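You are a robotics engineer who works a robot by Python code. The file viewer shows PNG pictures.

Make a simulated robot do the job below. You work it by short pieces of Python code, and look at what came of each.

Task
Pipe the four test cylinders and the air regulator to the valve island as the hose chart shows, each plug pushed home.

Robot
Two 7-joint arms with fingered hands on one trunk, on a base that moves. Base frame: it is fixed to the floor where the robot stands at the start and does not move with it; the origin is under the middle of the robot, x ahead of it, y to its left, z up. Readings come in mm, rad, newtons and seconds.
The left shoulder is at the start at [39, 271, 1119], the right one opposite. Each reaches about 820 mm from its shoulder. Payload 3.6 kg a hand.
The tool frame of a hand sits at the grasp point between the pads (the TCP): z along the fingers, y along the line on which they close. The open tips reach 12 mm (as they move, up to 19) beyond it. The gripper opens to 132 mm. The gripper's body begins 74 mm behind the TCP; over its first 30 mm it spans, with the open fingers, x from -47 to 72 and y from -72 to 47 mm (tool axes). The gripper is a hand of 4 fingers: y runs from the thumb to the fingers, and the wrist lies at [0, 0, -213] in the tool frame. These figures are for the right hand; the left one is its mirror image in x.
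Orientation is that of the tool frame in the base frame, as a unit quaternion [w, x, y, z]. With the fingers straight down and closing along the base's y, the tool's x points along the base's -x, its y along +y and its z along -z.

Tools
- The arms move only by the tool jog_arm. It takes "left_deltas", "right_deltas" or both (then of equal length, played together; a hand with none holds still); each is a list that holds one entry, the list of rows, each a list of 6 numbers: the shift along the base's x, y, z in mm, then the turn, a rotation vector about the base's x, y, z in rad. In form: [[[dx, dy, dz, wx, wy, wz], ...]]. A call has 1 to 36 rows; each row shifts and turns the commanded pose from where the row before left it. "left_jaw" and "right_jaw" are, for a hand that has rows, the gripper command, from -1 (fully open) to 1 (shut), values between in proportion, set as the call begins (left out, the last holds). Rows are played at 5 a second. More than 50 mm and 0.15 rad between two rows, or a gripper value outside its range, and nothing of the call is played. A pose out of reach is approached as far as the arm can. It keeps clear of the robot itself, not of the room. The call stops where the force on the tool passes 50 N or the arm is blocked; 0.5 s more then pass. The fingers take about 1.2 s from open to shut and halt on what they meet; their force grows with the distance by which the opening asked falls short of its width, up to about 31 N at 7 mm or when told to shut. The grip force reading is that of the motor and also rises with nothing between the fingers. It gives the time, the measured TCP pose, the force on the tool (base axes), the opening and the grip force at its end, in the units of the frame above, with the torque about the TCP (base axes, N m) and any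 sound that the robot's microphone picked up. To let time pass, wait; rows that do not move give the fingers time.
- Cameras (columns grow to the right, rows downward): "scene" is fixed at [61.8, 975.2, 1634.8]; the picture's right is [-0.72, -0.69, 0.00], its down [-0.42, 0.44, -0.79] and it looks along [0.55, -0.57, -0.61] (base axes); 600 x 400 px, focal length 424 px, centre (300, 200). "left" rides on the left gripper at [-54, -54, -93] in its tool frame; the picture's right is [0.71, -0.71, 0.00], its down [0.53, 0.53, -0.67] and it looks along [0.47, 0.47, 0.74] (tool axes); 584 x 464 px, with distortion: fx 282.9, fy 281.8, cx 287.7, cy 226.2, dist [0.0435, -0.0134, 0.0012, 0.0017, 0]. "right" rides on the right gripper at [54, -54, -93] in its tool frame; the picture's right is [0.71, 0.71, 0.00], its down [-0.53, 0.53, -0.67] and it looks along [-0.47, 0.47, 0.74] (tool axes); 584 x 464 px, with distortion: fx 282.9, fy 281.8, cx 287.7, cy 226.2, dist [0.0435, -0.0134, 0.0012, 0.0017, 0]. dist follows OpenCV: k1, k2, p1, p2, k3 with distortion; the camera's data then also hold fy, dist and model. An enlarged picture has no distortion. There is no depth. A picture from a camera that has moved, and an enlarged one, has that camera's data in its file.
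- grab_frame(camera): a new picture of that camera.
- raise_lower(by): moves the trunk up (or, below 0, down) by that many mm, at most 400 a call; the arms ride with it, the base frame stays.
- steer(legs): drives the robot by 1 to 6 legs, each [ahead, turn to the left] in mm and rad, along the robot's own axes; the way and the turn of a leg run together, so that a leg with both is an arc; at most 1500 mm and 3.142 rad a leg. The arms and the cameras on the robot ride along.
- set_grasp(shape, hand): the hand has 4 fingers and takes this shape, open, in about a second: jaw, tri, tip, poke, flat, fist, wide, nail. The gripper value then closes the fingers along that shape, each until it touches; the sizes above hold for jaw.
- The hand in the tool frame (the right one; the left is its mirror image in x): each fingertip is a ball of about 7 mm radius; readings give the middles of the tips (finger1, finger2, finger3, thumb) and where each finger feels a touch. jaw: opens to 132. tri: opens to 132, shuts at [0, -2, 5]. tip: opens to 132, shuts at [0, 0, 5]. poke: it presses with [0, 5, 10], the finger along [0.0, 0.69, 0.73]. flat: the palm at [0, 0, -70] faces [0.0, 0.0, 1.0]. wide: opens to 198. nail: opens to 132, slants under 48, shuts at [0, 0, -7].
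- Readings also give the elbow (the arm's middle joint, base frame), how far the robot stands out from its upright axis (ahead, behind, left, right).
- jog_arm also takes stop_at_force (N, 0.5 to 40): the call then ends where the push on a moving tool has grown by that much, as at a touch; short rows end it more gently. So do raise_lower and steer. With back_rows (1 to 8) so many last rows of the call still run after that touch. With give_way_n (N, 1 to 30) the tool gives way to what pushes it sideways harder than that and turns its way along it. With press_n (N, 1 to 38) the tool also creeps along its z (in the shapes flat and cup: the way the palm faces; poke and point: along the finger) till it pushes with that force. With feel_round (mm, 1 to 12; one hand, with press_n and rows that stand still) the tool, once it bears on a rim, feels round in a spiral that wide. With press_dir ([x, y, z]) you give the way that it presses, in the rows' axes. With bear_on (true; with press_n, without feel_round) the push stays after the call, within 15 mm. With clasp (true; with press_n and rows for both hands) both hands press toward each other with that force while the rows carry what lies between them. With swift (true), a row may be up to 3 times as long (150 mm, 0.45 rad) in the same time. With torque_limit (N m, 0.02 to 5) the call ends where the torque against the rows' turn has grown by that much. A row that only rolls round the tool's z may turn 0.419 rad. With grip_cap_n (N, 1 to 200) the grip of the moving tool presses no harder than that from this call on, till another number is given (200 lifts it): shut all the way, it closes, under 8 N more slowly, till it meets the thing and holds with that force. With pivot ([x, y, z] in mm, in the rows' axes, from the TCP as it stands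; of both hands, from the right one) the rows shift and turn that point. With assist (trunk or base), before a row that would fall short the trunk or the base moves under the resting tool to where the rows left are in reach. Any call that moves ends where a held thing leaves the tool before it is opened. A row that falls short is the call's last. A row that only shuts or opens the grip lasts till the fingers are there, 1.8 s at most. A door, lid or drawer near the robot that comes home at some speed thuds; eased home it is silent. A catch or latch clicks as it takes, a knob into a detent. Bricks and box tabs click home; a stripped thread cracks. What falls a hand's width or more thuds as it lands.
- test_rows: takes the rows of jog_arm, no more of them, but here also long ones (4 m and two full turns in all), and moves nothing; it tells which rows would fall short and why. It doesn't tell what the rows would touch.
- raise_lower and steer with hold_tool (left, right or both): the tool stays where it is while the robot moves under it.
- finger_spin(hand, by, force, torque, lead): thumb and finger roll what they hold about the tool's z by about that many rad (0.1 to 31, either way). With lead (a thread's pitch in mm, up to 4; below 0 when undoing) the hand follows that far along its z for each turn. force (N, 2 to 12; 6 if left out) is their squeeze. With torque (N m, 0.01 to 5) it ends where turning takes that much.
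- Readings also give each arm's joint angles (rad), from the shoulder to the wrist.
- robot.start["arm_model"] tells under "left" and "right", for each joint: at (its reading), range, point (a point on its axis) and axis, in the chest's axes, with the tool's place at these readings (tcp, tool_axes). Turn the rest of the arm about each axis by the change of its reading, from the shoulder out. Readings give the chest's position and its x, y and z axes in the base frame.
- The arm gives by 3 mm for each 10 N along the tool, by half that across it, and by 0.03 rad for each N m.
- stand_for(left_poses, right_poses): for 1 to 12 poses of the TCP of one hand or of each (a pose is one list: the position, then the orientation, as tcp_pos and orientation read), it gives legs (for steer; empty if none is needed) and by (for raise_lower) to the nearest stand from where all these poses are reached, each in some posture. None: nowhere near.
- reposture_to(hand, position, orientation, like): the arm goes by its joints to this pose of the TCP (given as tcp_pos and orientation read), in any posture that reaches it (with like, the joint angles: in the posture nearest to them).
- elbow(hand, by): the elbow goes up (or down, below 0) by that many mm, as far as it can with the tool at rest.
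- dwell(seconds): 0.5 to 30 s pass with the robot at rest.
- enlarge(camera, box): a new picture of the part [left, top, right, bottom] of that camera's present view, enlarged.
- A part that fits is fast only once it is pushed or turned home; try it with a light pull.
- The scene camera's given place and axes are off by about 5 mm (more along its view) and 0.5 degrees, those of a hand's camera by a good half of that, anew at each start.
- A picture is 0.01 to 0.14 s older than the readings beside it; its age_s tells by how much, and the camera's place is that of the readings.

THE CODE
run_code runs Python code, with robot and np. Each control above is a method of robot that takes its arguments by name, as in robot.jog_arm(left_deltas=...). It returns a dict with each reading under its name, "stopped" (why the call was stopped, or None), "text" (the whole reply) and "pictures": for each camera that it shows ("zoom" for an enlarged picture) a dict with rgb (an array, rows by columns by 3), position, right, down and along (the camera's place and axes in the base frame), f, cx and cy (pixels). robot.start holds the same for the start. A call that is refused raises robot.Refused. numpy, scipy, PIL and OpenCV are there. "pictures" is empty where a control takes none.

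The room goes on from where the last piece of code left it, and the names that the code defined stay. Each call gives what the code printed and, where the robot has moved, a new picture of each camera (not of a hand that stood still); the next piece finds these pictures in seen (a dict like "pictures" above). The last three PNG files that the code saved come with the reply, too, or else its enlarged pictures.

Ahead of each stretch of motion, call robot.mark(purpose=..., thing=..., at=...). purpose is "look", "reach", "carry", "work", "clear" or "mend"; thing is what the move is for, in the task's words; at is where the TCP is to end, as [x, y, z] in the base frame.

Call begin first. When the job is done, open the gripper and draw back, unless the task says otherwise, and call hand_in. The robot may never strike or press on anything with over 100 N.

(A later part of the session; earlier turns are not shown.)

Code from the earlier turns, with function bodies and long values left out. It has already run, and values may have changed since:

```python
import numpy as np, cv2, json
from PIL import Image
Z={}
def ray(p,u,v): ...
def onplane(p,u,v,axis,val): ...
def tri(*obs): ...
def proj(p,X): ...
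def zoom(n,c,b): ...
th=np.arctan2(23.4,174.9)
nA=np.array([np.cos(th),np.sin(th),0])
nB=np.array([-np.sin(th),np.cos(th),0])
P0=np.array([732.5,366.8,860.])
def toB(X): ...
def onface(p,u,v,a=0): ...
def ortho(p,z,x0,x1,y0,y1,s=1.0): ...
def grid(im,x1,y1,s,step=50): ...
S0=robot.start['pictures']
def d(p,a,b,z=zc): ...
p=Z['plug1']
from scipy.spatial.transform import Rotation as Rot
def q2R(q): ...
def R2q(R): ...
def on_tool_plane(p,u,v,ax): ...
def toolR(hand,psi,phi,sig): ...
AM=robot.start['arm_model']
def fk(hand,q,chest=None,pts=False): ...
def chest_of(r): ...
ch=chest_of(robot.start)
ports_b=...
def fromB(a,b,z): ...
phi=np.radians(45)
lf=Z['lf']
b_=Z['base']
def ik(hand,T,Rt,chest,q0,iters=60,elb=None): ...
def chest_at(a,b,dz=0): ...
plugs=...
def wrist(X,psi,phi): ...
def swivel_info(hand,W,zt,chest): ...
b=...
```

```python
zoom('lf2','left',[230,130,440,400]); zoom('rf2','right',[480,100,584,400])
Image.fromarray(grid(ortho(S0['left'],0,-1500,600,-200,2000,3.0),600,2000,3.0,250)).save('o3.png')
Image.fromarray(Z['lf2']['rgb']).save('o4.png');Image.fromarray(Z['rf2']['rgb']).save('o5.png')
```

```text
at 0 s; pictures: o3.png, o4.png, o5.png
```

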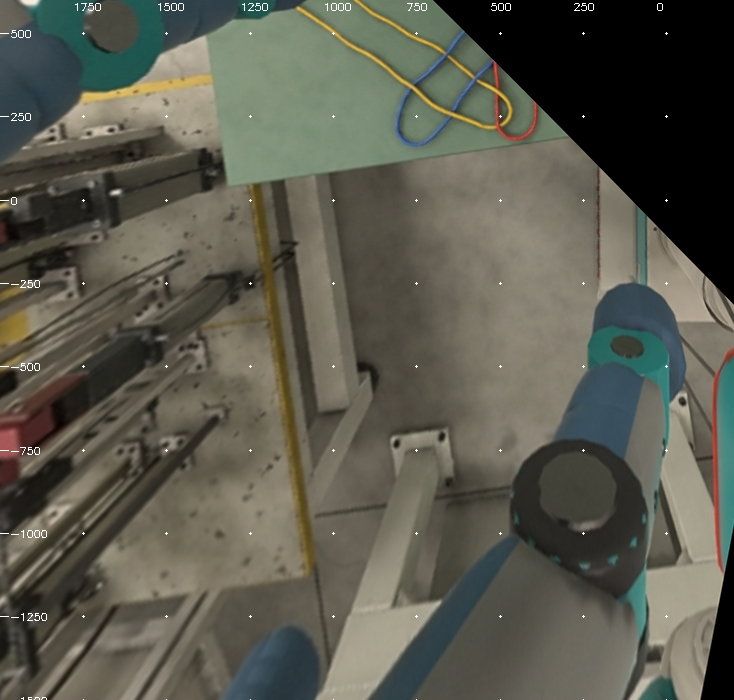

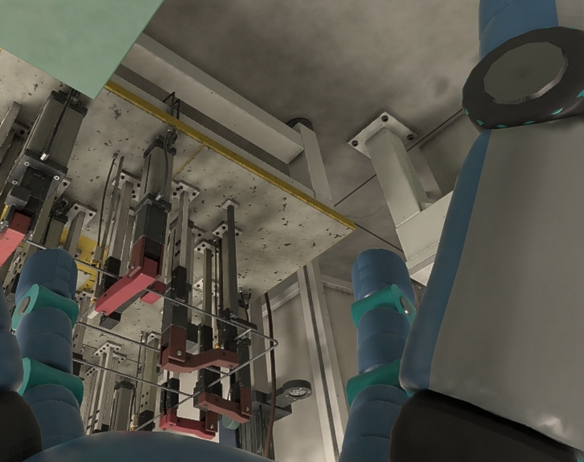

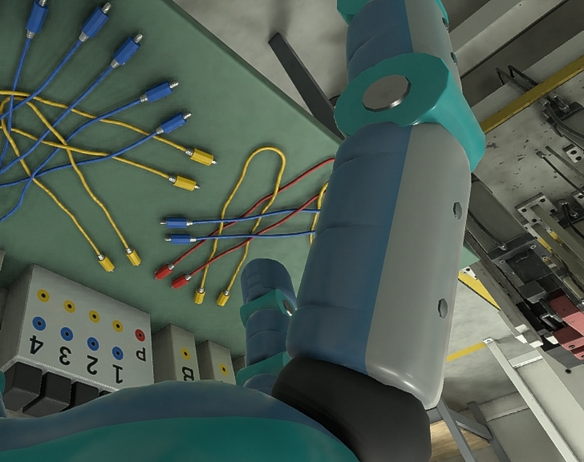

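```python
LOG=[]
def show(r,hand=None):
    print('stopped:',r['stopped'],'t',r['time_s'])
    for h_ in ([hand] if hand else ['left','right']):
        print(h_,'tcp',r[h_+'_tcp_pos'],'B',toB(r[h_+'_tcp_pos']),'F',r[h_+'_wrist_force'],'w',r[h_+'_grip_width'],'gf',r[h_+'_finger_force'],'q',r[h_+'_joint angles'],'elb',r[h_+'_elbow'])
        print('   tips',r[h_+'_fingertips'],[ (k,v) for k,v in r.items() if 'touch' in k and k.startswith(h_)])
goal=fromB(-660,65,0)[:2]; cur=np.array([-2.4,-0.4]); dv=goal-cur; ang=float(np.arctan2(dv[1],dv[0]))
print(goal,ang,np.linalg.norm(dv))
robot.mark(purpose='reach',thing='the hoses on the bench',at=[410.,440.,1193.])
r=robot.steer(legs=[[0,ang],[float(np.linalg.norm(dv)),0],[0,float(th-ang)]])
print(r['text']); last=r
```

```text
[ 69.7 343.7] 1.3642288108318659 351.578217316656
time_s: 9.3
left_tcp_pos: [359.4, 839.8, 1262.0]
left_orientation: [-0.001, -0.072, 0.997, -0.001]
left_wrist_force: [0.1, -0.8, 0.0]
left_torque: [0.04, 0.01, -0.01]
left_grip_width: 131.8
left_finger_force: 0.1
left_shape: jaw
left_fingertips: [[-72.7, 0.8, 5.0], [-0.1, 72.2, 5.0], [73.4, -0.3, 5.5], [-0.1, -73.6, 5.7]]
left_joint angles: [2.916, 1.41, -2.391, 1.328, -0.864, 2.012, -1.312]
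left_elbow: [106.5, 848.5, 1337.3]
right_tcp_pos: [412.9, 439.2, 1192.2]
right_orientation: [-0.001, -0.073, 0.997, 0.0]
right_wrist_force: [-0.2, -0.6, -0.5]
right_torque: [-0.01, -0.01, 0.03]
right_grip_width: 131.9
right_finger_force: 0.2
right_shape: jaw
right_fingertips: [[71.7, 0.1, 5.1], [0.1, 71.4, 5.3], [-72.1, 0.2, 5.1], [-0.3, -73.0, 4.6]]
right_joint angles: [2.157, 0.368, -0.946, 1.22, 2.0, -2.011, -0.054]
right_elbow: [410.2, 178.9, 1274.7]
trunk travel left (down, up): [-359.0, 317.0]
robot x, y, heading: [70.7, 353.8, 0.146]
stands out: [438.0, 261.0, 561.0, 343.0]
chest position: [83.3, 352.6, 1081.9]
chest axes: [[0.9879, 0.1435, -0.0581], [-0.1438, 0.9896, -0.0001], [0.0574, 0.0084, 0.9983]]
at 9 s; pictures: scene, right, left
```

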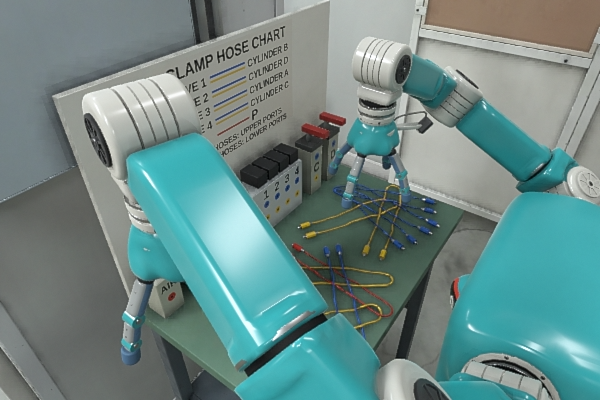

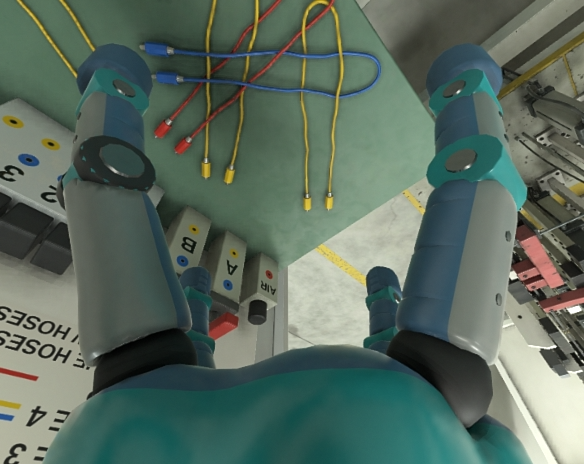

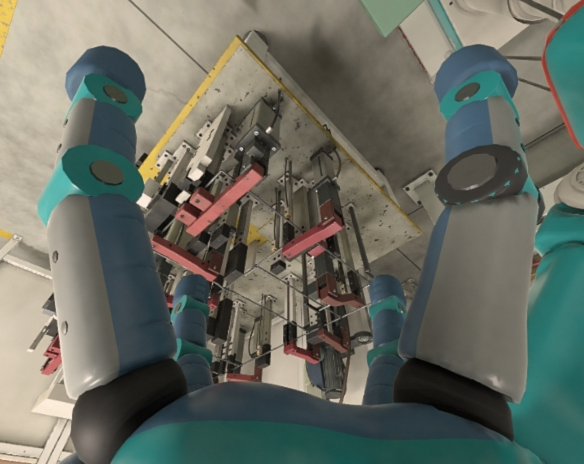

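```python
zoom('cam','scene',[330,85,450,210]); zoom('c2a','right',[155,205,290,320]); zoom('c2b','right',[130,30,350,225])
Z['r2']=dict(seen['right']); zoom('c2c','right',[0,90,100,200])
chest=chest_of(last)
def interp(T0,R0,T1,R1,n):
    rv=Rot.from_matrix(R1@R0.T).as_rotvec()
    return [(T0+(T1-T0)*s,Rot.from_rotvec(rv*s).as_matrix()@R0) for s in np.linspace(0,1,n+1)[1:]]
def tcp_for(X,psi,phi,s=13.75):
    z=np.array([np.cos(psi)*np.sin(phi),np.sin(psi)*np.sin(phi),-np.cos(phi)]); u=np.array([np.cos(psi)*np.cos(phi),np.sin(psi)*np.cos(phi),np.sin(phi)])
    return np.array(X,float)+s*u-5*z
def follow(hand,q,targets):
    for name,X,psi,sig in targets:
        T0,R0=fk(hand,q,chest); T1=tcp_for(X,psi,phi); R1=toolR(hand,psi,phi,sig)
        ok=True
        for T,Rr in interp(T0,R0,T1,R1,12):
            q,o=ik(hand,T,Rr,chest,q,20); ok&=o
        print(hand,name,sig,ok,o,np.round(q,2).tolist(),fk(hand,q,chest,True)[2][3])
    return q
def pl(k): return (k,[plugs[k][0],plugs[k][1],867],np.radians(plugs[k][2]))
def po(k): return (k,fromB(-23,*ports_b[k]),th)
for sig in (-1,1):
    follow('right',last['right_joint angles'],[t+(sig,) for t in (pl('Y3b'),po('2l'),po('Dl'),pl('Y4b'),pl('b1'),pl('b6'),pl('Y4b'),po('Cu'),po('Bu'))])
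for sig in (-1,1):
    follow('left',last['left_joint angles'],[t+(sig,) for t in (pl('Rb'),po('AIR'),po('P'),pl('Y1b'),po('1l'),pl('B1a'),po('Au'))])
Image.fromarray(Z['cam']['rgb']).save('o1.png');Image.fromarray(Z['c2a']['rgb']).save('o2.png');Image.fromarray(Z['c2c']['rgb']).save('o3.png')
```

```text
right Y3b -1 True True [1.2, 0.85, -1.1, 1.67, 1.39, -0.79, -2.37] [ 444.6  -38.9 1034.6]
right 2l -1 True True [1.37, 0.52, -1.1, 1.48, 0.65, -1.38, -1.12] [ 471.7   72.  1046.4]
right Dl -1 True True [1.1, 1.18, -0.97, 1.69, 0.91, -1.02, -1.47] [ 392.7 -127.8 1067.5]
right Y4b -1 True True [0.68, 0.9, -0.55, 2.13, 1.65, -1.28, -2.98] [ 362.6 -105.7  940. ]
right b1 -1 False False [1.01, 0.96, -0.89, 2.36, 1.69, -1.37, -2.98] [ 412.5  -86.5 1010.5]
right b6 -1 False False [1.21, 1.09, -1.12, 2.49, 1.78, -1.89, -2.98] [ 417.2  -97.8 1071.6]
right Y4b -1 False True [0.55, 0.62, -0.3, 2.12, 1.5, -1.6, -2.98] [342.4 -54.  872.2]
right Cu -1 True True [0.99, 0.61, -0.28, 1.69, 0.51, -1.66, -1.79] [434.4  -4.8 965.9]
right Bu -1 True True [1.62, -0.18, -0.58, 0.69, 0.23, -1.43, -1.41] [ 404.1  283.1 1074. ]
right Y3b 1 True True [1.15, 0.82, -1.02, 1.67, 1.36, -0.85, 0.75] [ 441.8  -37.1 1019.8]
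right 2l 1 True True [1.33, 0.5, -1.04, 1.48, 0.61, -1.42, 1.98] [ 469.3   74.2 1033.1]
right Dl 1 True True [1.04, 1.15, -0.87, 1.68, 0.89, -1.07, 1.63] [ 391.9 -126.3 1052.2]
right Y4b 1 True True [0.94, 1.13, -0.94, 2.14, 1.83, -0.95, 0.1] [ 382.5 -130.5 1027.7]
right b1 1 True True [1.13, 0.86, -1.01, 1.65, 2.11, -1.84, -0.98] [ 437.2  -48.6 1021.9]
right b6 1 True True [1.39, 1.23, -1.52, 1.61, 1.96, -1.98, -1.95] [ 402.3 -117.3 1118.6]
right Y4b 1 True True [1.46, 1.25, -1.59, 2.15, 2.16, -0.58, -0.14] [ 400.5 -117.2 1133.9]
right Cu 1 True True [1.93, 1.11, -1.86, 1.71, 1.17, -0.84, 2.06] [ 415.   -54.6 1226.2]
right Bu 1 True True [1.99, -0.0, -1.68, 0.7, 1.36, -1.11, 2.05] [ 406.9  272.5 1166.7]
left Rb -1 True True [2.21, 0.27, -2.29, 1.67, -2.13, 0.64, -0.18] [ 358.3  586.4 1251. ]
left AIR -1 True True [2.15, 0.86, -2.54, 1.67, -2.26, 0.35, -0.49] [ 313.8  770.1 1266. ]
left P -1 True True [2.16, 0.22, -2.29, 1.29, -1.67, 0.64, -0.64] [ 366.1  579.1 1231.6]
left Y1b -1 True True [2.33, 0.46, -2.54, 2.09, -1.77, 0.97, 0.42] [ 333.4  637.4 1296.7]
left 1l -1 True True [2.12, 0.13, -2.21, 1.13, -1.6, 0.72, -0.73] [ 369.4  554.1 1209.1]
left B1a -1 True True [2.12, 0.37, -2.1, 1.82, -2.59, 0.42, -0.42] [ 367.8  622.8 1237.6]
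left Au -1 True True [2.37, 0.66, -2.54, 1.64, -1.73, 0.38, -0.76] [ 309.1  694.  1316. ]
left Rb 1 True True [2.06, 0.39, -2.08, 1.68, -2.17, 0.83, 2.79] [ 374.8  634.  1220.8]
left AIR 1 True True [2.08, 0.94, -2.4, 1.68, -2.19, 0.44, 2.47] [ 307.8  794.4 1250.3]
left P 1 True True [2.08, 0.29, -2.13, 1.29, -1.8, 0.75, 2.48] [ 375.2  603.9 1216.9]
left Y1b 1 False False [1.32, 0.94, -1.31, 2.11, -2.29, 1.91, 2.95] [ 314.8  842.3 1073.3]
left 1l 1 True True [1.62, 0.24, -1.34, 1.14, -2.34, 1.26, 2.14] [ 396.5  625.8 1089.9]
left B1a 1 True True [1.5, 0.5, -1.41, 1.83, -2.33, 0.91, 1.81] [ 384.8  713.9 1074.5]
left Au 1 True True [1.58, 0.95, -1.3, 1.66, -2.14, 1.19, 1.96] [ 326.8  824.5 1143.9]
at 9 s; pictures: o1.png, o2.png, o3.png
```

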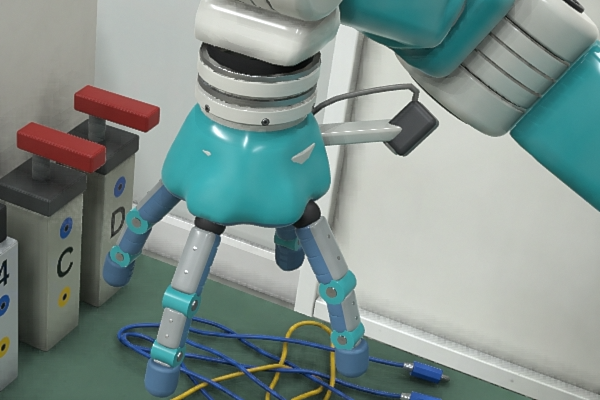

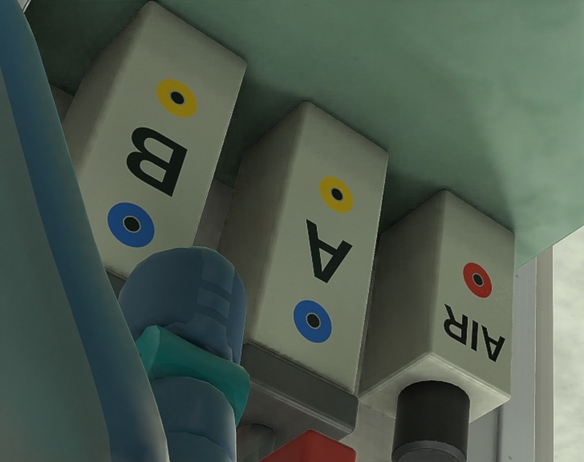

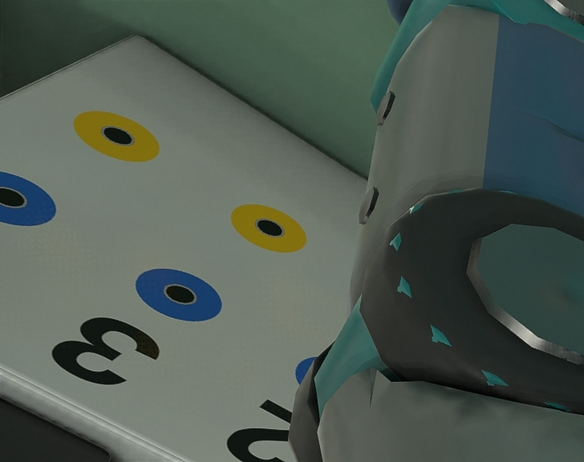

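```python
from scipy.optimize import least_squares
CAL={'scene':np.zeros(6),'right':np.zeros(6),'left':np.zeros(6)}
def cal(p,cam,dl=None):
    dl=CAL[cam] if dl is None else dl
    Rc=np.stack([p['right'],p['down'],p['along']],1).astype(float)
    U,_,Vt=np.linalg.svd(Rc); Rc=U@Vt
    q=dict(p); q['position']=np.array(p['position'],float)+Rc@dl[:3]
    Rn=Rc@Rot.from_rotvec(dl[3:]).as_matrix(); q['right'],q['down'],q['along']=Rn[:,0],Rn[:,1],Rn[:,2]
    return q
def cmask(rgb,col):
    hsv=cv2.cvtColor(np.ascontiguousarray(rgb),cv2.COLOR_RGB2HSV); H,S_,V=[hsv[...,i].astype(int) for i in range(3)]
    if col=='y': return (H>17)&(H<34)&(S_>130)&(V>50)
    if col=='b': return (H>102)&(H<120)&(S_>140)&(V>35)
    return ((H<8)|(H>172))&(S_>120)&(V>40)
def pcol(k): return 'r' if k in('P','AIR') else ('b' if k[1]=='u' else 'y')
def ring(p,uv,col,maxd=40):
    m=cmask(p['rgb'],col).astype(np.uint8)
    cs,hi=cv2.findContours(m,cv2.RETR_CCOMP,cv2.CHAIN_APPROX_NONE); best=None
    for i,c in enumerate(cs):
        if hi[0][i][3]!=-1 or len(c)<25: continue
        e=cv2.fitEllipse(c); A=cv2.contourArea(c)
        if abs(A/(np.pi*e[1][0]*e[1][1]/4)-1)>0.03 or hi[0][i][2]==-1: continue
        ch_=[cs[j] for j in range(len(cs)) if hi[0][j][3]==i and len(cs[j])>=8]
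        if not ch_: continue
        ei=cv2.fitEllipse(max(ch_,key=cv2.contourArea)); 
        if np.hypot(*np.subtract(ei[0],e[0]))>0.08*max(e[1]): continue
        c0=(np.array(e[0])+np.array(ei[0]))/2+0.5
        dd=np.linalg.norm(c0-uv)
        if dd<maxd and (best is None or dd<best[0]): best=(dd,c0,e,ei)
    return best
PORT={k:fromB(0,b,z) for k,(b,z) in ports_b.items()}
OBS=[]
def addobs(p,cam,keys=None,maxd=35,tag=''):
    out=[]
    for k in (keys or PORT):
        uv=proj(cal(p,cam),PORT[k])[0]
        if not(0<uv[0]<p['rgb'].shape[1] and 0<uv[1]<p['rgb'].shape[0]): continue
        b=ring(p,uv,pcol(k),maxd)
        if b: OBS.append((cam,{a:v for a,v in p.items() if a!='rgb'},k,b[1])); out.append((k,np.round(b[1]-uv,1).tolist()))
    print(tag,cam,out)
for n,cam in (('v_r','right'),('cyl3','right'),('c2a','right'),('c2c','right'),('v_s','scene'),('cyl1','scene'),('cyl2','scene')): addobs(Z[n],cam,tag=n)
KEYS=list(ports_b)
def unpack(x):
    cals={'scene':x[0:6],'right':x[6:12],'left':x[12:18]}
    a0,b0,t,z0=x[18:22]; A_=np.array([np.cos(th+t),np.sin(th+t),0]);B_=np.array([-A_[1],A_[0],0])
    o=P0+a0*nA+b0*nB+np.array([0,0,z0]); pitch,dz,dzc=x[22:25]; cb=dict(zip(['AIR','A','B','C','D'],x[25:30])); ca=dict(zip(['AIR','A','B','C','D'],x[30:35]))
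    P={}
    for k,(b,z) in ports_b.items():
        if k[0] in 'P1234': P[k]=o+B_*(b/44*pitch)+np.array([0,0,45+(dz if z>50 else 0)])
        else:
            c=k if k=='AIR' else k[0]; P[k]=o+A_*ca[c]+B_*(b+cb[c])+np.array([0,0,45+(dzc if z>50 else 0)])
    return cals,P,A_,B_
X0=np.r_[np.zeros(22),44,46,76,np.zeros(10)]
SG=np.r_[[4,4,7],[.007]*3,[2.5,2.5,3.5],[.004]*3,[2.5,2.5,3.5],[.004]*3,[20,20,.05,20],[2,3,5],[8]*5,[0.5]*5]
XB=X0.copy()
def BA(verbose=True):
    global XB,PORT,fA,fB
    views={}
    for cam,p,k,uv in OBS:
        if cam!='scene': views.setdefault((cam,)+tuple(np.round(p['position'],1)),len(views))
    nv=len(views)
    pre=[]
    for cam,p,k,uv in OBS:
        q=cal(p,cam,np.zeros(6)); Rc=np.stack([q['right'],q['down'],q['along']],1)
        xy=np.array([(uv[0]-p['cx'])/p['f'],(uv[1]-p['cy'])/p['f']])
        pre.append((cam,np.array(p['position'],float),Rc,k,xy,views.get((cam,)+tuple(np.round(p['position'],1)),-1)))
    def res(x):
        cals,P,_,_=unpack(x[:35]); v=x[35:].reshape(-1,6); out=[]
        Rs={}
        for cam,o,Rc,k,xy,vi in pre:
            dl=cals[cam]+(v[vi] if vi>=0 else 0)
            if (cam,vi) not in Rs: Rs[cam,vi]=Rot.from_rotvec(dl[3:]).as_matrix()
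            c=Rs[cam,vi].T@(Rc.T@(P[k]-o)-dl[:3])
            out.append((c[:2]-xy*c[2])/(0.15+c[2]*0.0002))
        return np.r_[np.concatenate(out),(x[:35]-X0)/SG,(v/np.array([.5,.5,.5,.0012,.0012,.0012])).ravel()]
    s=least_squares(res,np.r_[XB,np.zeros(6*nv)],loss='soft_l1',x_scale=np.r_[SG,np.tile([.5,.5,.5,.001,.001,.001],nv)],max_nfev=15)
    XB=s.x[:35]; cals,PORT,fA,fB=unpack(XB); CAL.update(cals)
    if verbose:
        sd=np.sqrt(np.diag(np.linalg.inv(s.jac.T@s.jac)))
        print('rms',np.sqrt(np.mean(s.fun[:2*len(OBS)]**2)),'n',len(OBS),'views',nv)
        for c in CAL: print(c,CAL[c][:3],CAL[c][3:]*1000)
        print('bench',np.round(XB[18:25],4).tolist(),'sd',np.round(sd[18:25],3).tolist()); print(XB[25:35])
        print('viewerr',np.abs(s.x[35:].reshape(-1,6)*[1,1,1,1e3,1e3,1e3]).max(0))
BA(); print({k:v.round(1).tolist() for k,v in PORT.items()})
b=ring(Z['c2c'],np.array([268,228]),'y'); print(b)
p=Z['c2c']; e=b[2]; ei=b[3]
for ee in (e,ei):
    pts=cv2.ellipse2Poly((int(ee[0][0]),int(ee[0][1])),(int(ee[1][0]/2),int(ee[1][1]/2)),int(ee[2]),0,360,10); W=np.array([toB(onface(p,*q_)) for q_ in pts]); print(np.ptp(W,axis=0))
```

```text
v_r right [('Bl', [-0.6, 8.9]), ('P', [-1.7, 10.2]), ('1l', [-2.3, 10.7]), ('1u', [-2.1, 9.5]), ('2l', [-2.8, 11.4]), ('2u', [-2.6, 10.2]), ('3l', [-3.5, 12.0]), ('3u', [-3.2, 10.8]), ('4l', [-4.0, 12.7]), ('4u', [-3.8, 11.6])]
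cyl3 right [('Al', [-0.6, 8.7]), ('Bl', [-0.5, 10.4]), ('P', [-2.1, 11.7])]
c2a right [('AIR', [-0.4, 8.1]), ('Al', [-1.0, 9.7]), ('Au', [-0.6, 9.5]), ('Bl', [-1.3, 12.0]), ('Bu', [-0.8, 12.0])]
c2c right [('3l', [-7.3, 18.1]), ('3u', [-6.2, 18.0]), ('4l', [-8.5, 19.6])]
Traceback (most recent call last):
  File "code15", line 42, in <module>
    for n,cam in (('v_r','right'),('cyl3','right'),('c2a','right'),('c2c','right'),('v_s','scene'),('cyl1','scene'),('cyl2','scene')): addobs(Z[n],cam,tag=n)
                                                                                                                                       ~~~~~~^^^^^^^^^^^^^^^^
  File "code15", line 39, in addobs
    b=ring(p,uv,pcol(k),maxd)
  File "code15", line 23, in ring
    if abs(A/(np.pi*e[1][0]*e[1][1]/4)-1)>0.03 or hi[0][i][2]==-1: continue
           ~^^~~~~~~~~~~~~~~~~~~~~~~~~
ZeroDivisionError: float division by zero
at 9 s; pictures: none, as the robot has not moved
```

```python
def ring(p,uv,col,maxd=40):
    m=cmask(p['rgb'],col).astype(np.uint8)
    cs,hi=cv2.findContours(m,cv2.RETR_CCOMP,cv2.CHAIN_APPROX_NONE); best=None
    for i,c in enumerate(cs):
        if hi[0][i][3]!=-1 or len(c)<25: continue
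        A=cv2.contourArea(c)
        if A<60: continue
        e=cv2.fitEllipse(c)
        if min(e[1])<4 or abs(A/(np.pi*e[1][0]*e[1][1]/4)-1)>0.03 or hi[0][i][2]==-1: continue
        ch_=[cs[j] for j in range(len(cs)) if hi[0][j][3]==i and len(cs[j])>=8]
        if not ch_: continue
        ei=cv2.fitEllipse(max(ch_,key=cv2.contourArea)); 
        if np.hypot(*np.subtract(ei[0],e[0]))>0.08*max(e[1]): continue
        c0=(np.array(e[0])+np.array(ei[0]))/2+0.5
        dd=np.linalg.norm(c0-uv)
        if dd<maxd and (best is None or dd<best[0]): best=(dd,c0,e,ei)
    return best
for n,cam in (('v_s','scene'),('cyl1','scene'),('cyl2','scene')): addobs(Z[n],cam,tag=n,maxd=25)
KEYS=list(ports_b)
def unpack(x):
    cals={'scene':x[0:6],'right':x[6:12],'left':x[12:18]}
    a0,b0,t,z0=x[18:22]; A_=np.array([np.cos(th+t),np.sin(th+t),0]);B_=np.array([-A_[1],A_[0],0])
    o=P0+a0*nA+b0*nB+np.array([0,0,z0]); pitch,dz,dzc=x[22:25]; cb=dict(zip(['AIR','A','B','C','D'],x[25:30])); ca=dict(zip(['AIR','A','B','C','D'],x[30:35]))
    P={}
    for k,(b,z) in ports_b.items():
        if k[0] in 'P1234': P[k]=o+B_*(b/44*pitch)+np.array([0,0,45+(dz if z>50 else 0)])
        else:
            c=k if k=='AIR' else k[0]; P[k]=o+A_*ca[c]+B_*(b+cb[c])+np.array([0,0,45+(dzc if z>50 else 0)])
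    return cals,P,A_,B_
X0=np.r_[np.zeros(22),44,46,76,np.zeros(10)]
SG=np.r_[[4,4,7],[.007]*3,[2.5,2.5,3.5],[.004]*3,[2.5,2.5,3.5],[.004]*3,[20,20,.05,20],[2,3,5],[8]*5,[0.5]*5]
XB=X0.copy()
def BA(verbose=True):
    global XB,PORT,fA,fB
    views={}
    for cam,p,k,uv in OBS:
        if cam!='scene': views.setdefault((cam,)+tuple(np.round(p['position'],1)),len(views))
    nv=len(views)
    pre=[]
    for cam,p,k,uv in OBS:
        q=cal(p,cam,np.zeros(6)); Rc=np.stack([q['right'],q['down'],q['along']],1)
        xy=np.array([(uv[0]-p['cx'])/p['f'],(uv[1]-p['cy'])/p['f']])
        pre.append((cam,np.array(p['position'],float),Rc,k,xy,views.get((cam,)+tuple(np.round(p['position'],1)),-1)))
    def res(x):
        cals,P,_,_=unpack(x[:35]); v=x[35:].reshape(-1,6); out=[]
        Rs={}
        for cam,o,Rc,k,xy,vi in pre:
            dl=cals[cam]+(v[vi] if vi>=0 else 0)
            if (cam,vi) not in Rs: Rs[cam,vi]=Rot.from_rotvec(dl[3:]).as_matrix()
            c=Rs[cam,vi].T@(Rc.T@(P[k]-o)-dl[:3])
            out.append((c[:2]-xy*c[2])/(0.15+c[2]*0.0002))
        return np.r_[np.concatenate(out),(x[:35]-X0)/SG,(v/np.array([.5,.5,.5,.0012,.0012,.0012])).ravel()]
    s=least_squares(res,np.r_[XB,np.zeros(6*nv)],loss='soft_l1',x_scale=np.r_[SG,np.tile([.5,.5,.5,.001,.001,.001],nv)],max_nfev=15)
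    XB=s.x[:35]; cals,PORT,fA,fB=unpack(XB); CAL.update(cals)
    if verbose:
        sd=np.sqrt(np.diag(np.linalg.inv(s.jac.T@s.jac)))
        print('rms',np.sqrt(np.mean(s.fun[:2*len(OBS)]**2)),'n',len(OBS),'views',nv)
        for c in CAL: print(c,CAL[c][:3],CAL[c][3:]*1000)
        print('bench',np.round(XB[18:25],4).tolist(),'sd',np.round(sd[18:25],3).tolist()); print(XB[25:35])
        print('viewerr',np.abs(s.x[35:].reshape(-1,6)*[1,1,1,1e3,1e3,1e3]).max(0))
BA(); print({k:v.round(1).tolist() for k,v in PORT.items()})
b=ring(Z['c2c'],np.array([268,228]),'y'); print(b)
p=Z['c2c']; e=b[2]; ei=b[3]
for ee in (e,ei):
    pts=cv2.ellipse2Poly((int(ee[0][0]),int(ee[0][1])),(int(ee[1][0]/2),int(ee[1][1]/2)),int(ee[2]),0,360,10); W=np.array([toB(onface(p,*q_)) for q_ in pts]); print(np.ptp(W,axis=0))
vr=cal(Z['v_r'],'right');vs=cal(Z['v_s'],'scene')
print(tri((vr,123,44),(vs,419,213)),tri((vr,466,193),(vs,197,399)))
hr=cal(Z['h_r'],'right');zb=cal(Z['b'],'scene');za=cal(Z['a'],'scene');zc_=cal(Z['c'],'right')
print(*tri((hr,140,226),(zb,365,58)),*tri((hr,150,267),(zb,328,65)),*tri((hr,203,66),(za,361,312)),*tri((zc_,179,75),(za,524,127)))
```

```text
v_s scene [('Bu', [0.7, 2.2]), ('P', [1.5, 0.4]), ('1l', [1.7, -0.4]), ('2l', [2.0, -1.3]), ('2u', [1.9, -0.7]), ('3l', [2.0, -1.8]), ('3u', [1.9, -1.2]), ('4l', [2.0, -2.3]), ('4u', [2.0, -1.8]), ('Cl', [1.2, -2.7]), ('Dl', [1.1, -3.6])]
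cyl1 scene [('AIR', [1.7, 4.3]), ('Al', [1.3, 3.1]), ('Au', [1.2, 2.9]), ('Bl', [0.9, 1.9]), ('Bu', [0.7, 1.9]), ('P', [1.4, 0.3]), ('1l', [1.6, -0.3])]
cyl2 scene [('2u', [1.8, -0.6]), ('3u', [2.0, -1.3]), ('4l', [2.0, -2.3]), ('4u', [1.9, -1.8]), ('Cl', [1.2, -2.8]), ('Dl', [1.1, -3.6])]
rms 0.1360675626418621 n 46 views 2
scene [-1.2 -1.   8.9] [ 0.7 -3.4  0.8]
right [ 0.6 -0.2 -0.5] [0.4 2.2 0.3]
left [-0.  0.  0.] [ 0.  0. -0.]
bench [2.1492, 2.6762, 0.0089, 4.3352, 44.0718, 45.0596, 75.055] sd [3.11, 2.94, 0.003, 3.28, 0.135, 0.215, 0.361]
[-1.2 -0.5  0.2  0.7  0.6 -0.  -0.   0.   0.   0.1]
viewerr [0.  0.  0.1 0.3 0.2 0.2]
{'AIR': [682.1, 734.8, 909.3], 'Al': [695.3, 642.4, 909.3], 'Au': [695.3, 642.4, 984.4], 'Bl': [708.1, 553.1, 909.3], 'Bu': [708.1, 553.1, 984.4], 'P': [721.8, 457.0, 909.3], '1l': [728.0, 413.4, 909.3], '1u': [728.0, 413.4, 954.4], '2l': [734.3, 369.7, 909.3], '2u': [734.3, 369.7, 954.4], '3l': [740.5, 326.1, 909.3], '3u': [740.5, 326.1, 954.4], '4l': [746.7, 282.5, 909.3], '4u': [746.7, 282.5, 954.4], 'Cl': [760.5, 186.3, 909.3], 'Cu': [760.5, 186.3, 984.4], 'Dl': [773.3, 97.2, 909.3], 'Du': [773.3, 97.2, 984.4]}
(np.float64(1.2418006533212471), array([269.2, 228.2]), ((268.1573181152344, 227.9840545654297), (39.52613067626953, 78.3058853149414), 111.73680114746094), ((269.2841491699219, 227.4714813232422), (16.94790267944336, 31.4567928314209), 111.86445617675781))
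[ 0.  19.2 18.9]
[0.  7.6 7.6]
(array([750.9, 259.7, 860.8]), [0.3, 0.3]) (array([719.9, 479.6, 861.3]), [1.0, 1.0])
[543.2 339.1 867.7] [0.6, 0.6] [559.6 367.4 868.8] [0.3, 0.3] [451.  277.3 866.6] [0.0, 0.0] [479.8   2.7 868.1] [0.7, 0.7]
at 9 s; pictures: none, as the robot has not moved
```

```python
ZT=861.0; PW=13.6; PL=27.0
def plug_verts(C,psi,pit=0,roll=0,w=None,L=None):
    w=w or PW; L=L or PL
    d_=np.array([np.cos(psi)*np.cos(pit),np.sin(psi)*np.cos(pit),np.sin(pit)]); l=np.array([-np.sin(psi),np.cos(psi),0]); up=np.cross(d_,l)
    a=np.radians(22.5+45*np.arange(8))+roll; rr=w/2/np.cos(np.pi/8)
    ring_=rr*(np.outer(np.cos(a),l)+np.outer(np.sin(a),up))
    return np.vstack([C+d_*L/2+ring_,C-d_*L/2+ring_]),d_
def hull_sd(uv,pts):
    from scipy.spatial import ConvexHull
    E=ConvexHull(uv).equations
    return (pts@E[:,:2].T+E[:,2]).max(1)
def contour_pts(p,col,uvh,pad):
    m=cmask(p['rgb'],col).astype(np.uint8)
    k=max(3,int(pad*0.25)|1); m=cv2.morphologyEx(m,cv2.MORPH_CLOSE,np.ones((3,3),np.uint8))
    n,lab,st,cen=cv2.connectedComponentsWithStats(m)
    hm=np.zeros(m.shape,np.uint8); cv2.fillConvexPoly(hm,cv2.convexHull(uvh.astype(np.int32)),1)
    cnt=np.bincount(lab[hm>0],minlength=n); cnt[0]=0
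    if cnt.max()==0: return None
    mm=(lab==cnt.argmax()).astype(np.uint8)
    big=cv2.resize(mm*255,None,fx=2,fy=2,interpolation=cv2.INTER_LINEAR)>100
    cs,_=cv2.findContours(big.astype(np.uint8),cv2.RETR_EXTERNAL,cv2.CHAIN_APPROX_NONE)
    pts=(np.vstack([c[:,0] for c in cs]).astype(float)+0.5)/2
    return pts[hull_sd(uvh,pts)<pad][::2]
def fit_plug(views,col,x0,free=('x','y','psi'),draw=None):
    names=['x','y','z','psi','pit','w','L','roll']; v=dict(z=ZT+PW/2,pit=0,w=PW,L=PL,roll=0); v.update(x0)
    def V(v): return plug_verts(np.array([v['x'],v['y'],v['z']]),v['psi'],v['pit'],v['roll'],v['w'],v['L'])[0]
    for fs in (1.5,0.3):
        data=[]
        for p in views:
            sc=p['f']/((np.array([v['x'],v['y'],v['z']])-p['position'])@p['along'])
            pts=contour_pts(p,col,proj(p,V(v)),sc*(7 if fs>1 else 2))
            if pts is not None and len(pts)>10: data.append((p,pts,sc))
        def res(x):
            u=dict(v); u.update(zip(free,x)); W=V(u)
            return np.concatenate([hull_sd(proj(p,W),pts)/sc for p,pts,sc in data])
        s=least_squares(res,[v[k] for k in free],loss='cauchy',f_scale=fs,x_scale=[0.05 if k in('psi','pit','roll') else 1 for k in free],diff_step=None)
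        v.update(zip(free,s.x))
    v['med']=float(np.median(np.abs(s.fun)))
    if draw is not None:
        ims=[overlay(p,V(v)) for p in views]; Image.fromarray(hcat(ims)).save(draw)
    return v
def overlay(p,W,im=None,colr=(255,0,255)):
    im=p['rgb'].copy() if im is None else im
    h=cv2.convexHull(proj(p,W).astype(np.float32)); cv2.polylines(im,[((h-0.5)*16).astype(np.int32)],True,colr,1,cv2.LINE_AA,4); return im
def hcat(ims):
    H=max(i.shape[0] for i in ims); return np.hstack([np.pad(i,((0,H-i.shape[0]),(0,0),(0,0))) for i in ims])
def pv(v): return {k:round(float(np.degrees(x) if k in('psi','pit','roll') else x),2) for k,x in v.items()}
def zoom_at(cam,X,half_mm,n=None,base=None):
    p=base or robot.grab_frame(camera=cam)['pictures'][cam]; pc=cal(p,cam)
    uv=proj(pc,X)[0]; dep=(np.array(X)-pc['position'])@pc['along']; H,W=p['rgb'].shape[:2]
    hy=max(half_mm*p['f']/dep,H/12); hx=hy*W/H; hx=min(hx,W/2); hy=min(hy,H/2)
    u=np.clip(uv[0],hx,W-hx); v=np.clip(uv[1],hy,H-hy)
    z=robot.enlarge(camera=cam,box=[int(u-hx),int(v-hy),int(np.ceil(u+hx)),int(np.ceil(v+hy))])['pictures']['zoom']
    if n: Z[n]=z
    return z
zs_=cal(zoom_at('scene',[655,342,867],40),'scene')
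PLG={}
for k in ('Y3a','Y3b'):
    PLG[k]=fit_plug([cal(Z['v_r'],'right'),zs_],'y',dict(x=plugs[k][0]+2,y=plugs[k][1]+2,psi=np.radians(plugs[k][2])),free=('x','y','z','psi','w','L'),draw='o%s.png'%k[-1]); print(k,pv(PLG[k]))
def pose_of(r,hand): return np.array(r[hand+'_tcp_pos'],float),q2R(r[hand+'_orientation'])
def make_rows(T0,R0,wps,vmax=42,wmax=0.13,nmin=3):
    Ts=[np.array(T0,float)]+[np.array(w[0],float) for w in wps]; Rs=[R0]+[w[1] for w in wps]
    dT=[];dW=[]
    for i in range(len(wps)):
        rv=Rot.from_matrix(Rs[i+1]@Rs[i].T).as_rotvec(); L=max(np.linalg.norm(Ts[i+1]-Ts[i])/vmax,np.linalg.norm(rv)/wmax,1e-3); m=max(2,int(np.ceil(L*20)))
        for T,R in interp(Ts[i],Rs[i],Ts[i+1],Rs[i+1],m): dT.append(T); dW.append(R)
    dT=np.array([Ts[0]]+dT); Q=Rot.from_matrix(np.array([R0]+dW)).as_quat()
    for i in range(1,len(Q)):
        if Q[i]@Q[i-1]<0: Q[i]*=-1
    if len(wps)>1:
        from scipy.ndimage import gaussian_filter1d as gf
        def sm(A,k=8):
            n=min(len(A)-1,4*k); B=np.vstack([2*A[0]-A[n:0:-1],A,2*A[-1]-A[-2:-n-2:-1]]); return gf(B,min(k,n/4),axis=0)[n:-n]
        dT=sm(dT);Q=sm(Q)
    RR=Rot.from_quat(Q); st=np.maximum(np.linalg.norm(np.diff(dT,axis=0),axis=1)/vmax,(RR[1:]*RR[:-1].inv()).magnitude()/wmax)+1e-9
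    s=np.r_[0,np.cumsum(st)]; L=s[-1]
    n=nmin
    while True:
        prof=np.minimum(1,np.minimum(np.arange(1,n+1),np.arange(n,0,-1))/2.5)
        if prof.sum()>=L: break
        n+=1
    ss=np.cumsum(prof)/prof.sum()*L
    Tn=np.stack([np.interp(ss,s,dT[:,i]) for i in range(3)],1); Qn=Rot.from_quat(np.stack([np.interp(ss,s,Q[:,i]) for i in range(4)],1))
    rows=[];pT=Ts[0];pR=Rot.from_matrix(R0)
    for i in range(n):
        rows.append([float(x) for x in np.r_[Tn[i]-pT,(Qn[i]*pR.inv()).as_rotvec()]]); pT=Tn[i];pR=Qn[i]
    return rows
def jaw(w): return float(1-2*w/132)
def pinch_of(v,e=5.0):
    d_=np.array([np.cos(v['psi']),np.sin(v['psi']),0]); return np.array([v['x'],v['y'],v['z']])-d_*(PL/2-e)
v=PLG['Y3b']; Rg=toolR('right',v['psi'],phi,1); Tg=tcp_for(pinch_of(v)+[0,0,55],v['psi'],phi)
rows=make_rows(*pose_of(last,'right'),[(Tg,Rg)]); print(len(rows),Tg)
print(robot.test_rows(right_deltas=[rows])['text'])
```

```text
Y3a {'z': 865.92, 'pit': 0.0, 'w': 13.08, 'L': 24.77, 'roll': 0.0, 'x': 669.65, 'y': 330.93, 'psi': 71.77, 'med': 0.23}
Y3b {'z': 866.26, 'pit': 0.0, 'w': 12.99, 'L': 24.69, 'roll': 0.0, 'x': 632.09, 'y': 348.97, 'psi': 69.39, 'med': 0.26}
13 [631.3 346.8 934.5]
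every row is in reach
right fingertips at the last pose, as now bent (base frame): [[598.0, 401.0, 969.0], [693.0, 365.0, 969.0], [668.0, 298.0, 897.0], [572.0, 334.0, 897.0]]
at 9 s; pictures: scene, oa.png, ob.png
```

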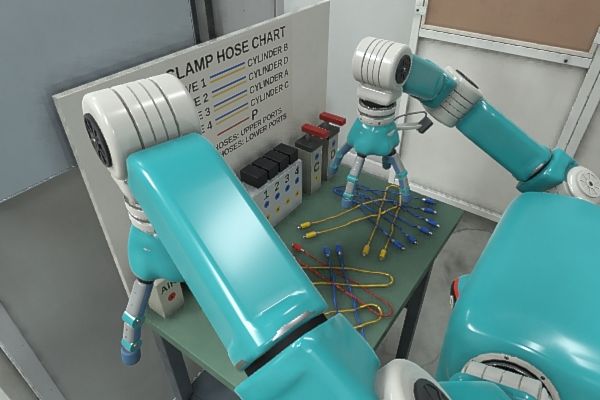

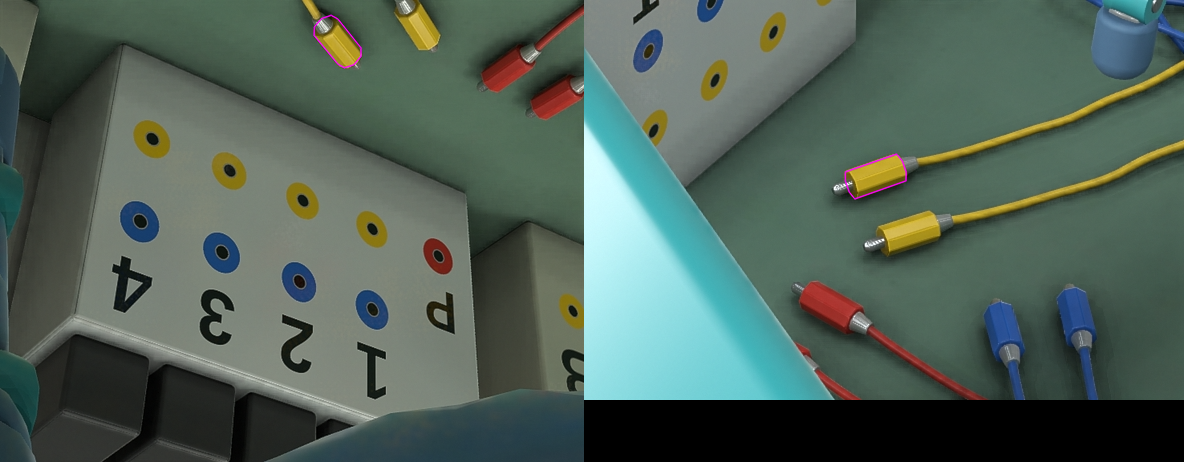

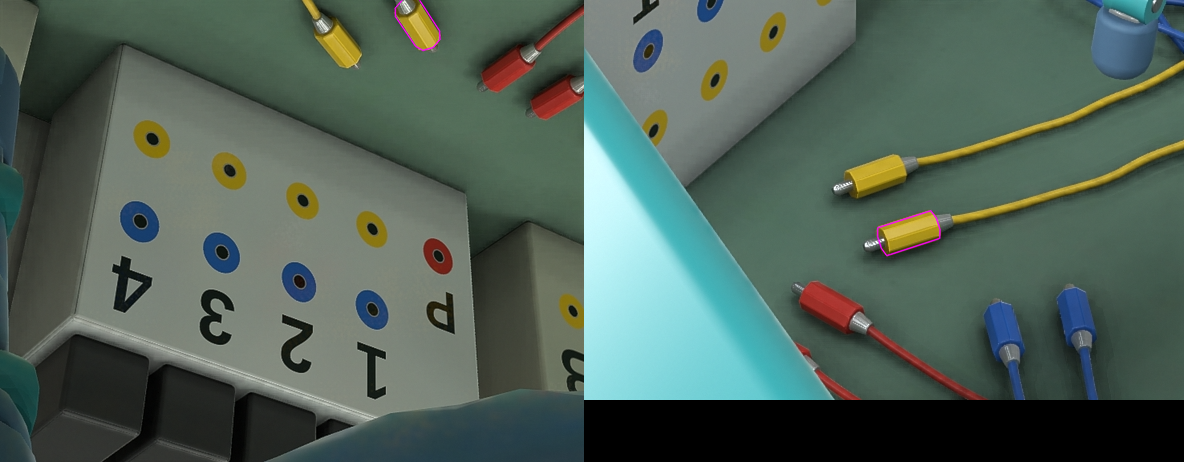

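```python
def run(hand,rows,w=None,**kw):
    global last
    a={hand+'_deltas':[rows]}
    if w is not None: a[hand+'_jaw']=jaw(w)
    last=robot.jog_arm(**a,**kw); LOG.append({k:v for k,v in last.items() if k!='pictures'}); return last
def goto(hand,wps,w=None,vmax=42,wmax=0.13,nmin=3,**kw):
    rows=make_rows(*pose_of(last,hand),wps,vmax,wmax,nmin)
    while len(rows)>36:
        run(hand,rows[:30],w,**kw); rows=rows[30:]
        if last['stopped']: return last
    return run(hand,rows,w,**kw)
def mark(purpose,thing,T): robot.mark(purpose=purpose,thing=thing,at=[float(x) for x in T])
mark('reach','yellow hose plug for valve 2',Tg-[0,0,55])
r=goto('right',[(Tg,Rg)],w=32)
print(r['text']); T,R=pose_of(r,'right'); print(T-Tg,Rot.from_matrix(R@Rg.T).as_rotvec()*1000)
```

```text
time_s: 12.9
left_tcp_pos: [361.0, 840.8, 1262.2]
left_orientation: [-0.001, -0.072, 0.997, -0.001]
left_wrist_force: [0.1, -0.1, -0.5]
left_torque: [-0.01, 0.01, 0.0]
left_grip_width: 131.8
left_finger_force: 0.0
left_shape: jaw
left_fingertips: [[-72.7, 0.8, 5.0], [-0.1, 72.2, 5.0], [73.4, -0.3, 5.5], [-0.1, -73.6, 5.7]]
left_joint angles: [2.918, 1.41, -2.391, 1.328, -0.866, 2.014, -1.312]
left_elbow: [107.5, 848.1, 1335.7]
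right_tcp_pos: [630.5, 346.2, 939.4]
right_orientation: [-0.08, 0.499, 0.777, 0.374]
right_wrist_force: [-0.6, -0.7, 0.7]
right_torque: [-0.01, -0.03, -0.02]
right_grip_width: 32.4
right_finger_force: 0.0
right_shape: jaw
right_fingertips: [[21.3, 0.2, 5.2], [-0.4, 22.2, 5.2], [-22.5, -0.3, 4.7], [-0.3, -22.7, 5.0]]
right_joint angles: [1.337, 0.949, -1.124, 1.737, 1.552, -0.822, 0.759]
right_elbow: [444.2, -53.2, 1080.3]
right joints allow a turn about the tool's z of: [2.269, -3.665]
trunk travel left (down, up): [-359.0, 317.0]
robot x, y, heading: [70.7, 353.8, 0.146]
stands out: [597.0, 258.0, 561.0, 518.0]
chest position: [82.5, 352.8, 1080.2]
chest axes: [[0.9879, 0.1434, -0.059], [-0.1437, 0.9896, 0.0], [0.0584, 0.0085, 0.9983]]
[-0.8 -0.6  4.9] [-1.  -2.5  2.2]
at 13 s; pictures: scene, right
```

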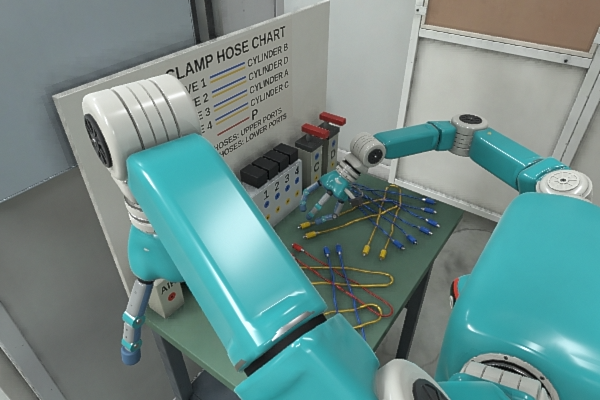

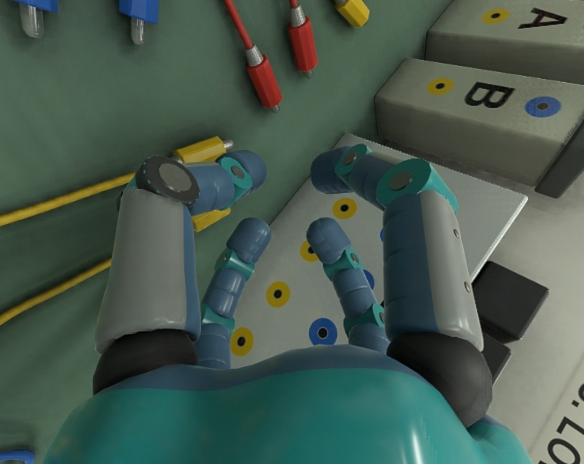

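```python
def port_views(cam,keys=None,base=None):
    base=base or robot.grab_frame(camera=cam)['pictures'][cam]; pc=cal(base,cam); got=[]
    H,W=base['rgb'].shape[:2]
    for k in (keys or KEYS):
        if (PORT[k]-pc['position'])@pc['along']<40: continue
        c=PORT[k]-pc['position']
        if (c@pc['along'])/np.linalg.norm(c)<0.6 or (c@fA)/np.linalg.norm(c)<0.15: continue
        uv=proj(pc,PORT[k])[0]
        if not(8<uv[0]<W-8 and 8<uv[1]<H-8): continue
        u,v_=int(uv[0]),int(uv[1]); 
        if cmask(base['rgb'][max(0,v_-14):v_+14,max(0,u-14):u+14],pcol(k)).sum()<8: continue
        z=zoom_at(cam,PORT[k],16,base=base); zc=cal(z,cam); uv=proj(zc,PORT[k])[0]; sc=z['f']/(c@pc['along'])
        b=ring(z,uv,pcol(k),9*sc)
        if b: OBS.append((cam,{a:x for a,x in z.items() if a!='rgb'},k,b[1])); got.append((k,np.round((b[1]-uv)/sc,1).tolist()))
    print(cam,got); return got
g=robot.grab_frame(camera='right'); print(g['text'])
port_views('right'); BA()
zp=zoom_at('right',[632,349,867],25,'p1')
v=fit_plug([cal(Z['v_r'],'right'),cal(zp,'right')],'y',PLG['Y3b'],free=('x','y','z','psi','w','L'),draw='o1.png'); print(pv(v))
zr_=zoom_at('right',[629,408,867],25,'p2')
vr_=fit_plug([cal(Z['v_r'],'right'),cal(zr_,'right'),cal(Z['b'],'scene')],'r',dict(x=627,y=406,psi=0),free=('x','y','z','psi','w','L'),draw='o2.png'); print(pv(vr_))
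Image.fromarray(zoom('sh','scene',[285,165,385,245])['rgb']).save('o3.png')
```

```text
taken
right [('Al', [-0.0, 2.0]), ('Bl', [0.4, 1.8]), ('1l', [0.8, 1.8]), ('3l', [1.1, 1.7]), ('3u', [1.0, 1.2]), ('4l', [1.2, 1.7])]
rms 0.19196351230548447 n 52 views 3
scene [-1.3 -2.1 10.2] [ 1.1 -2.6  1.6]
right [-0.7 -0.  -1.4] [0.9 2.  1.8]
left [-0. -0.  0.] [-0. -0.  0.]
bench [2.4341, 0.8962, 0.008, 5.0264, 44.0569, 44.9934, 75.0424] sd [2.046, 0.807, 0.003, 2.713, 0.095, 0.154, 0.273]
[-1.3 -0.6  0.2  0.8  0.7 -0.  -0.  -0.   0.   0.1]
viewerr [0.1 0.1 0.1 0.4 0.4 0.9]
{'z': 866.49, 'pit': 0.0, 'w': 10.32, 'L': 23.46, 'roll': 0.0, 'x': 632.57, 'y': 349.54, 'psi': 68.39, 'med': 0.24}
{'z': 866.47, 'pit': 0.0, 'w': 12.43, 'L': 25.12, 'roll': 0.0, 'x': 624.95, 'y': 405.44, 'psi': 5.39, 'med': 0.1}
at 13 s; pictures: o1.png, o2.png, o3.png
```

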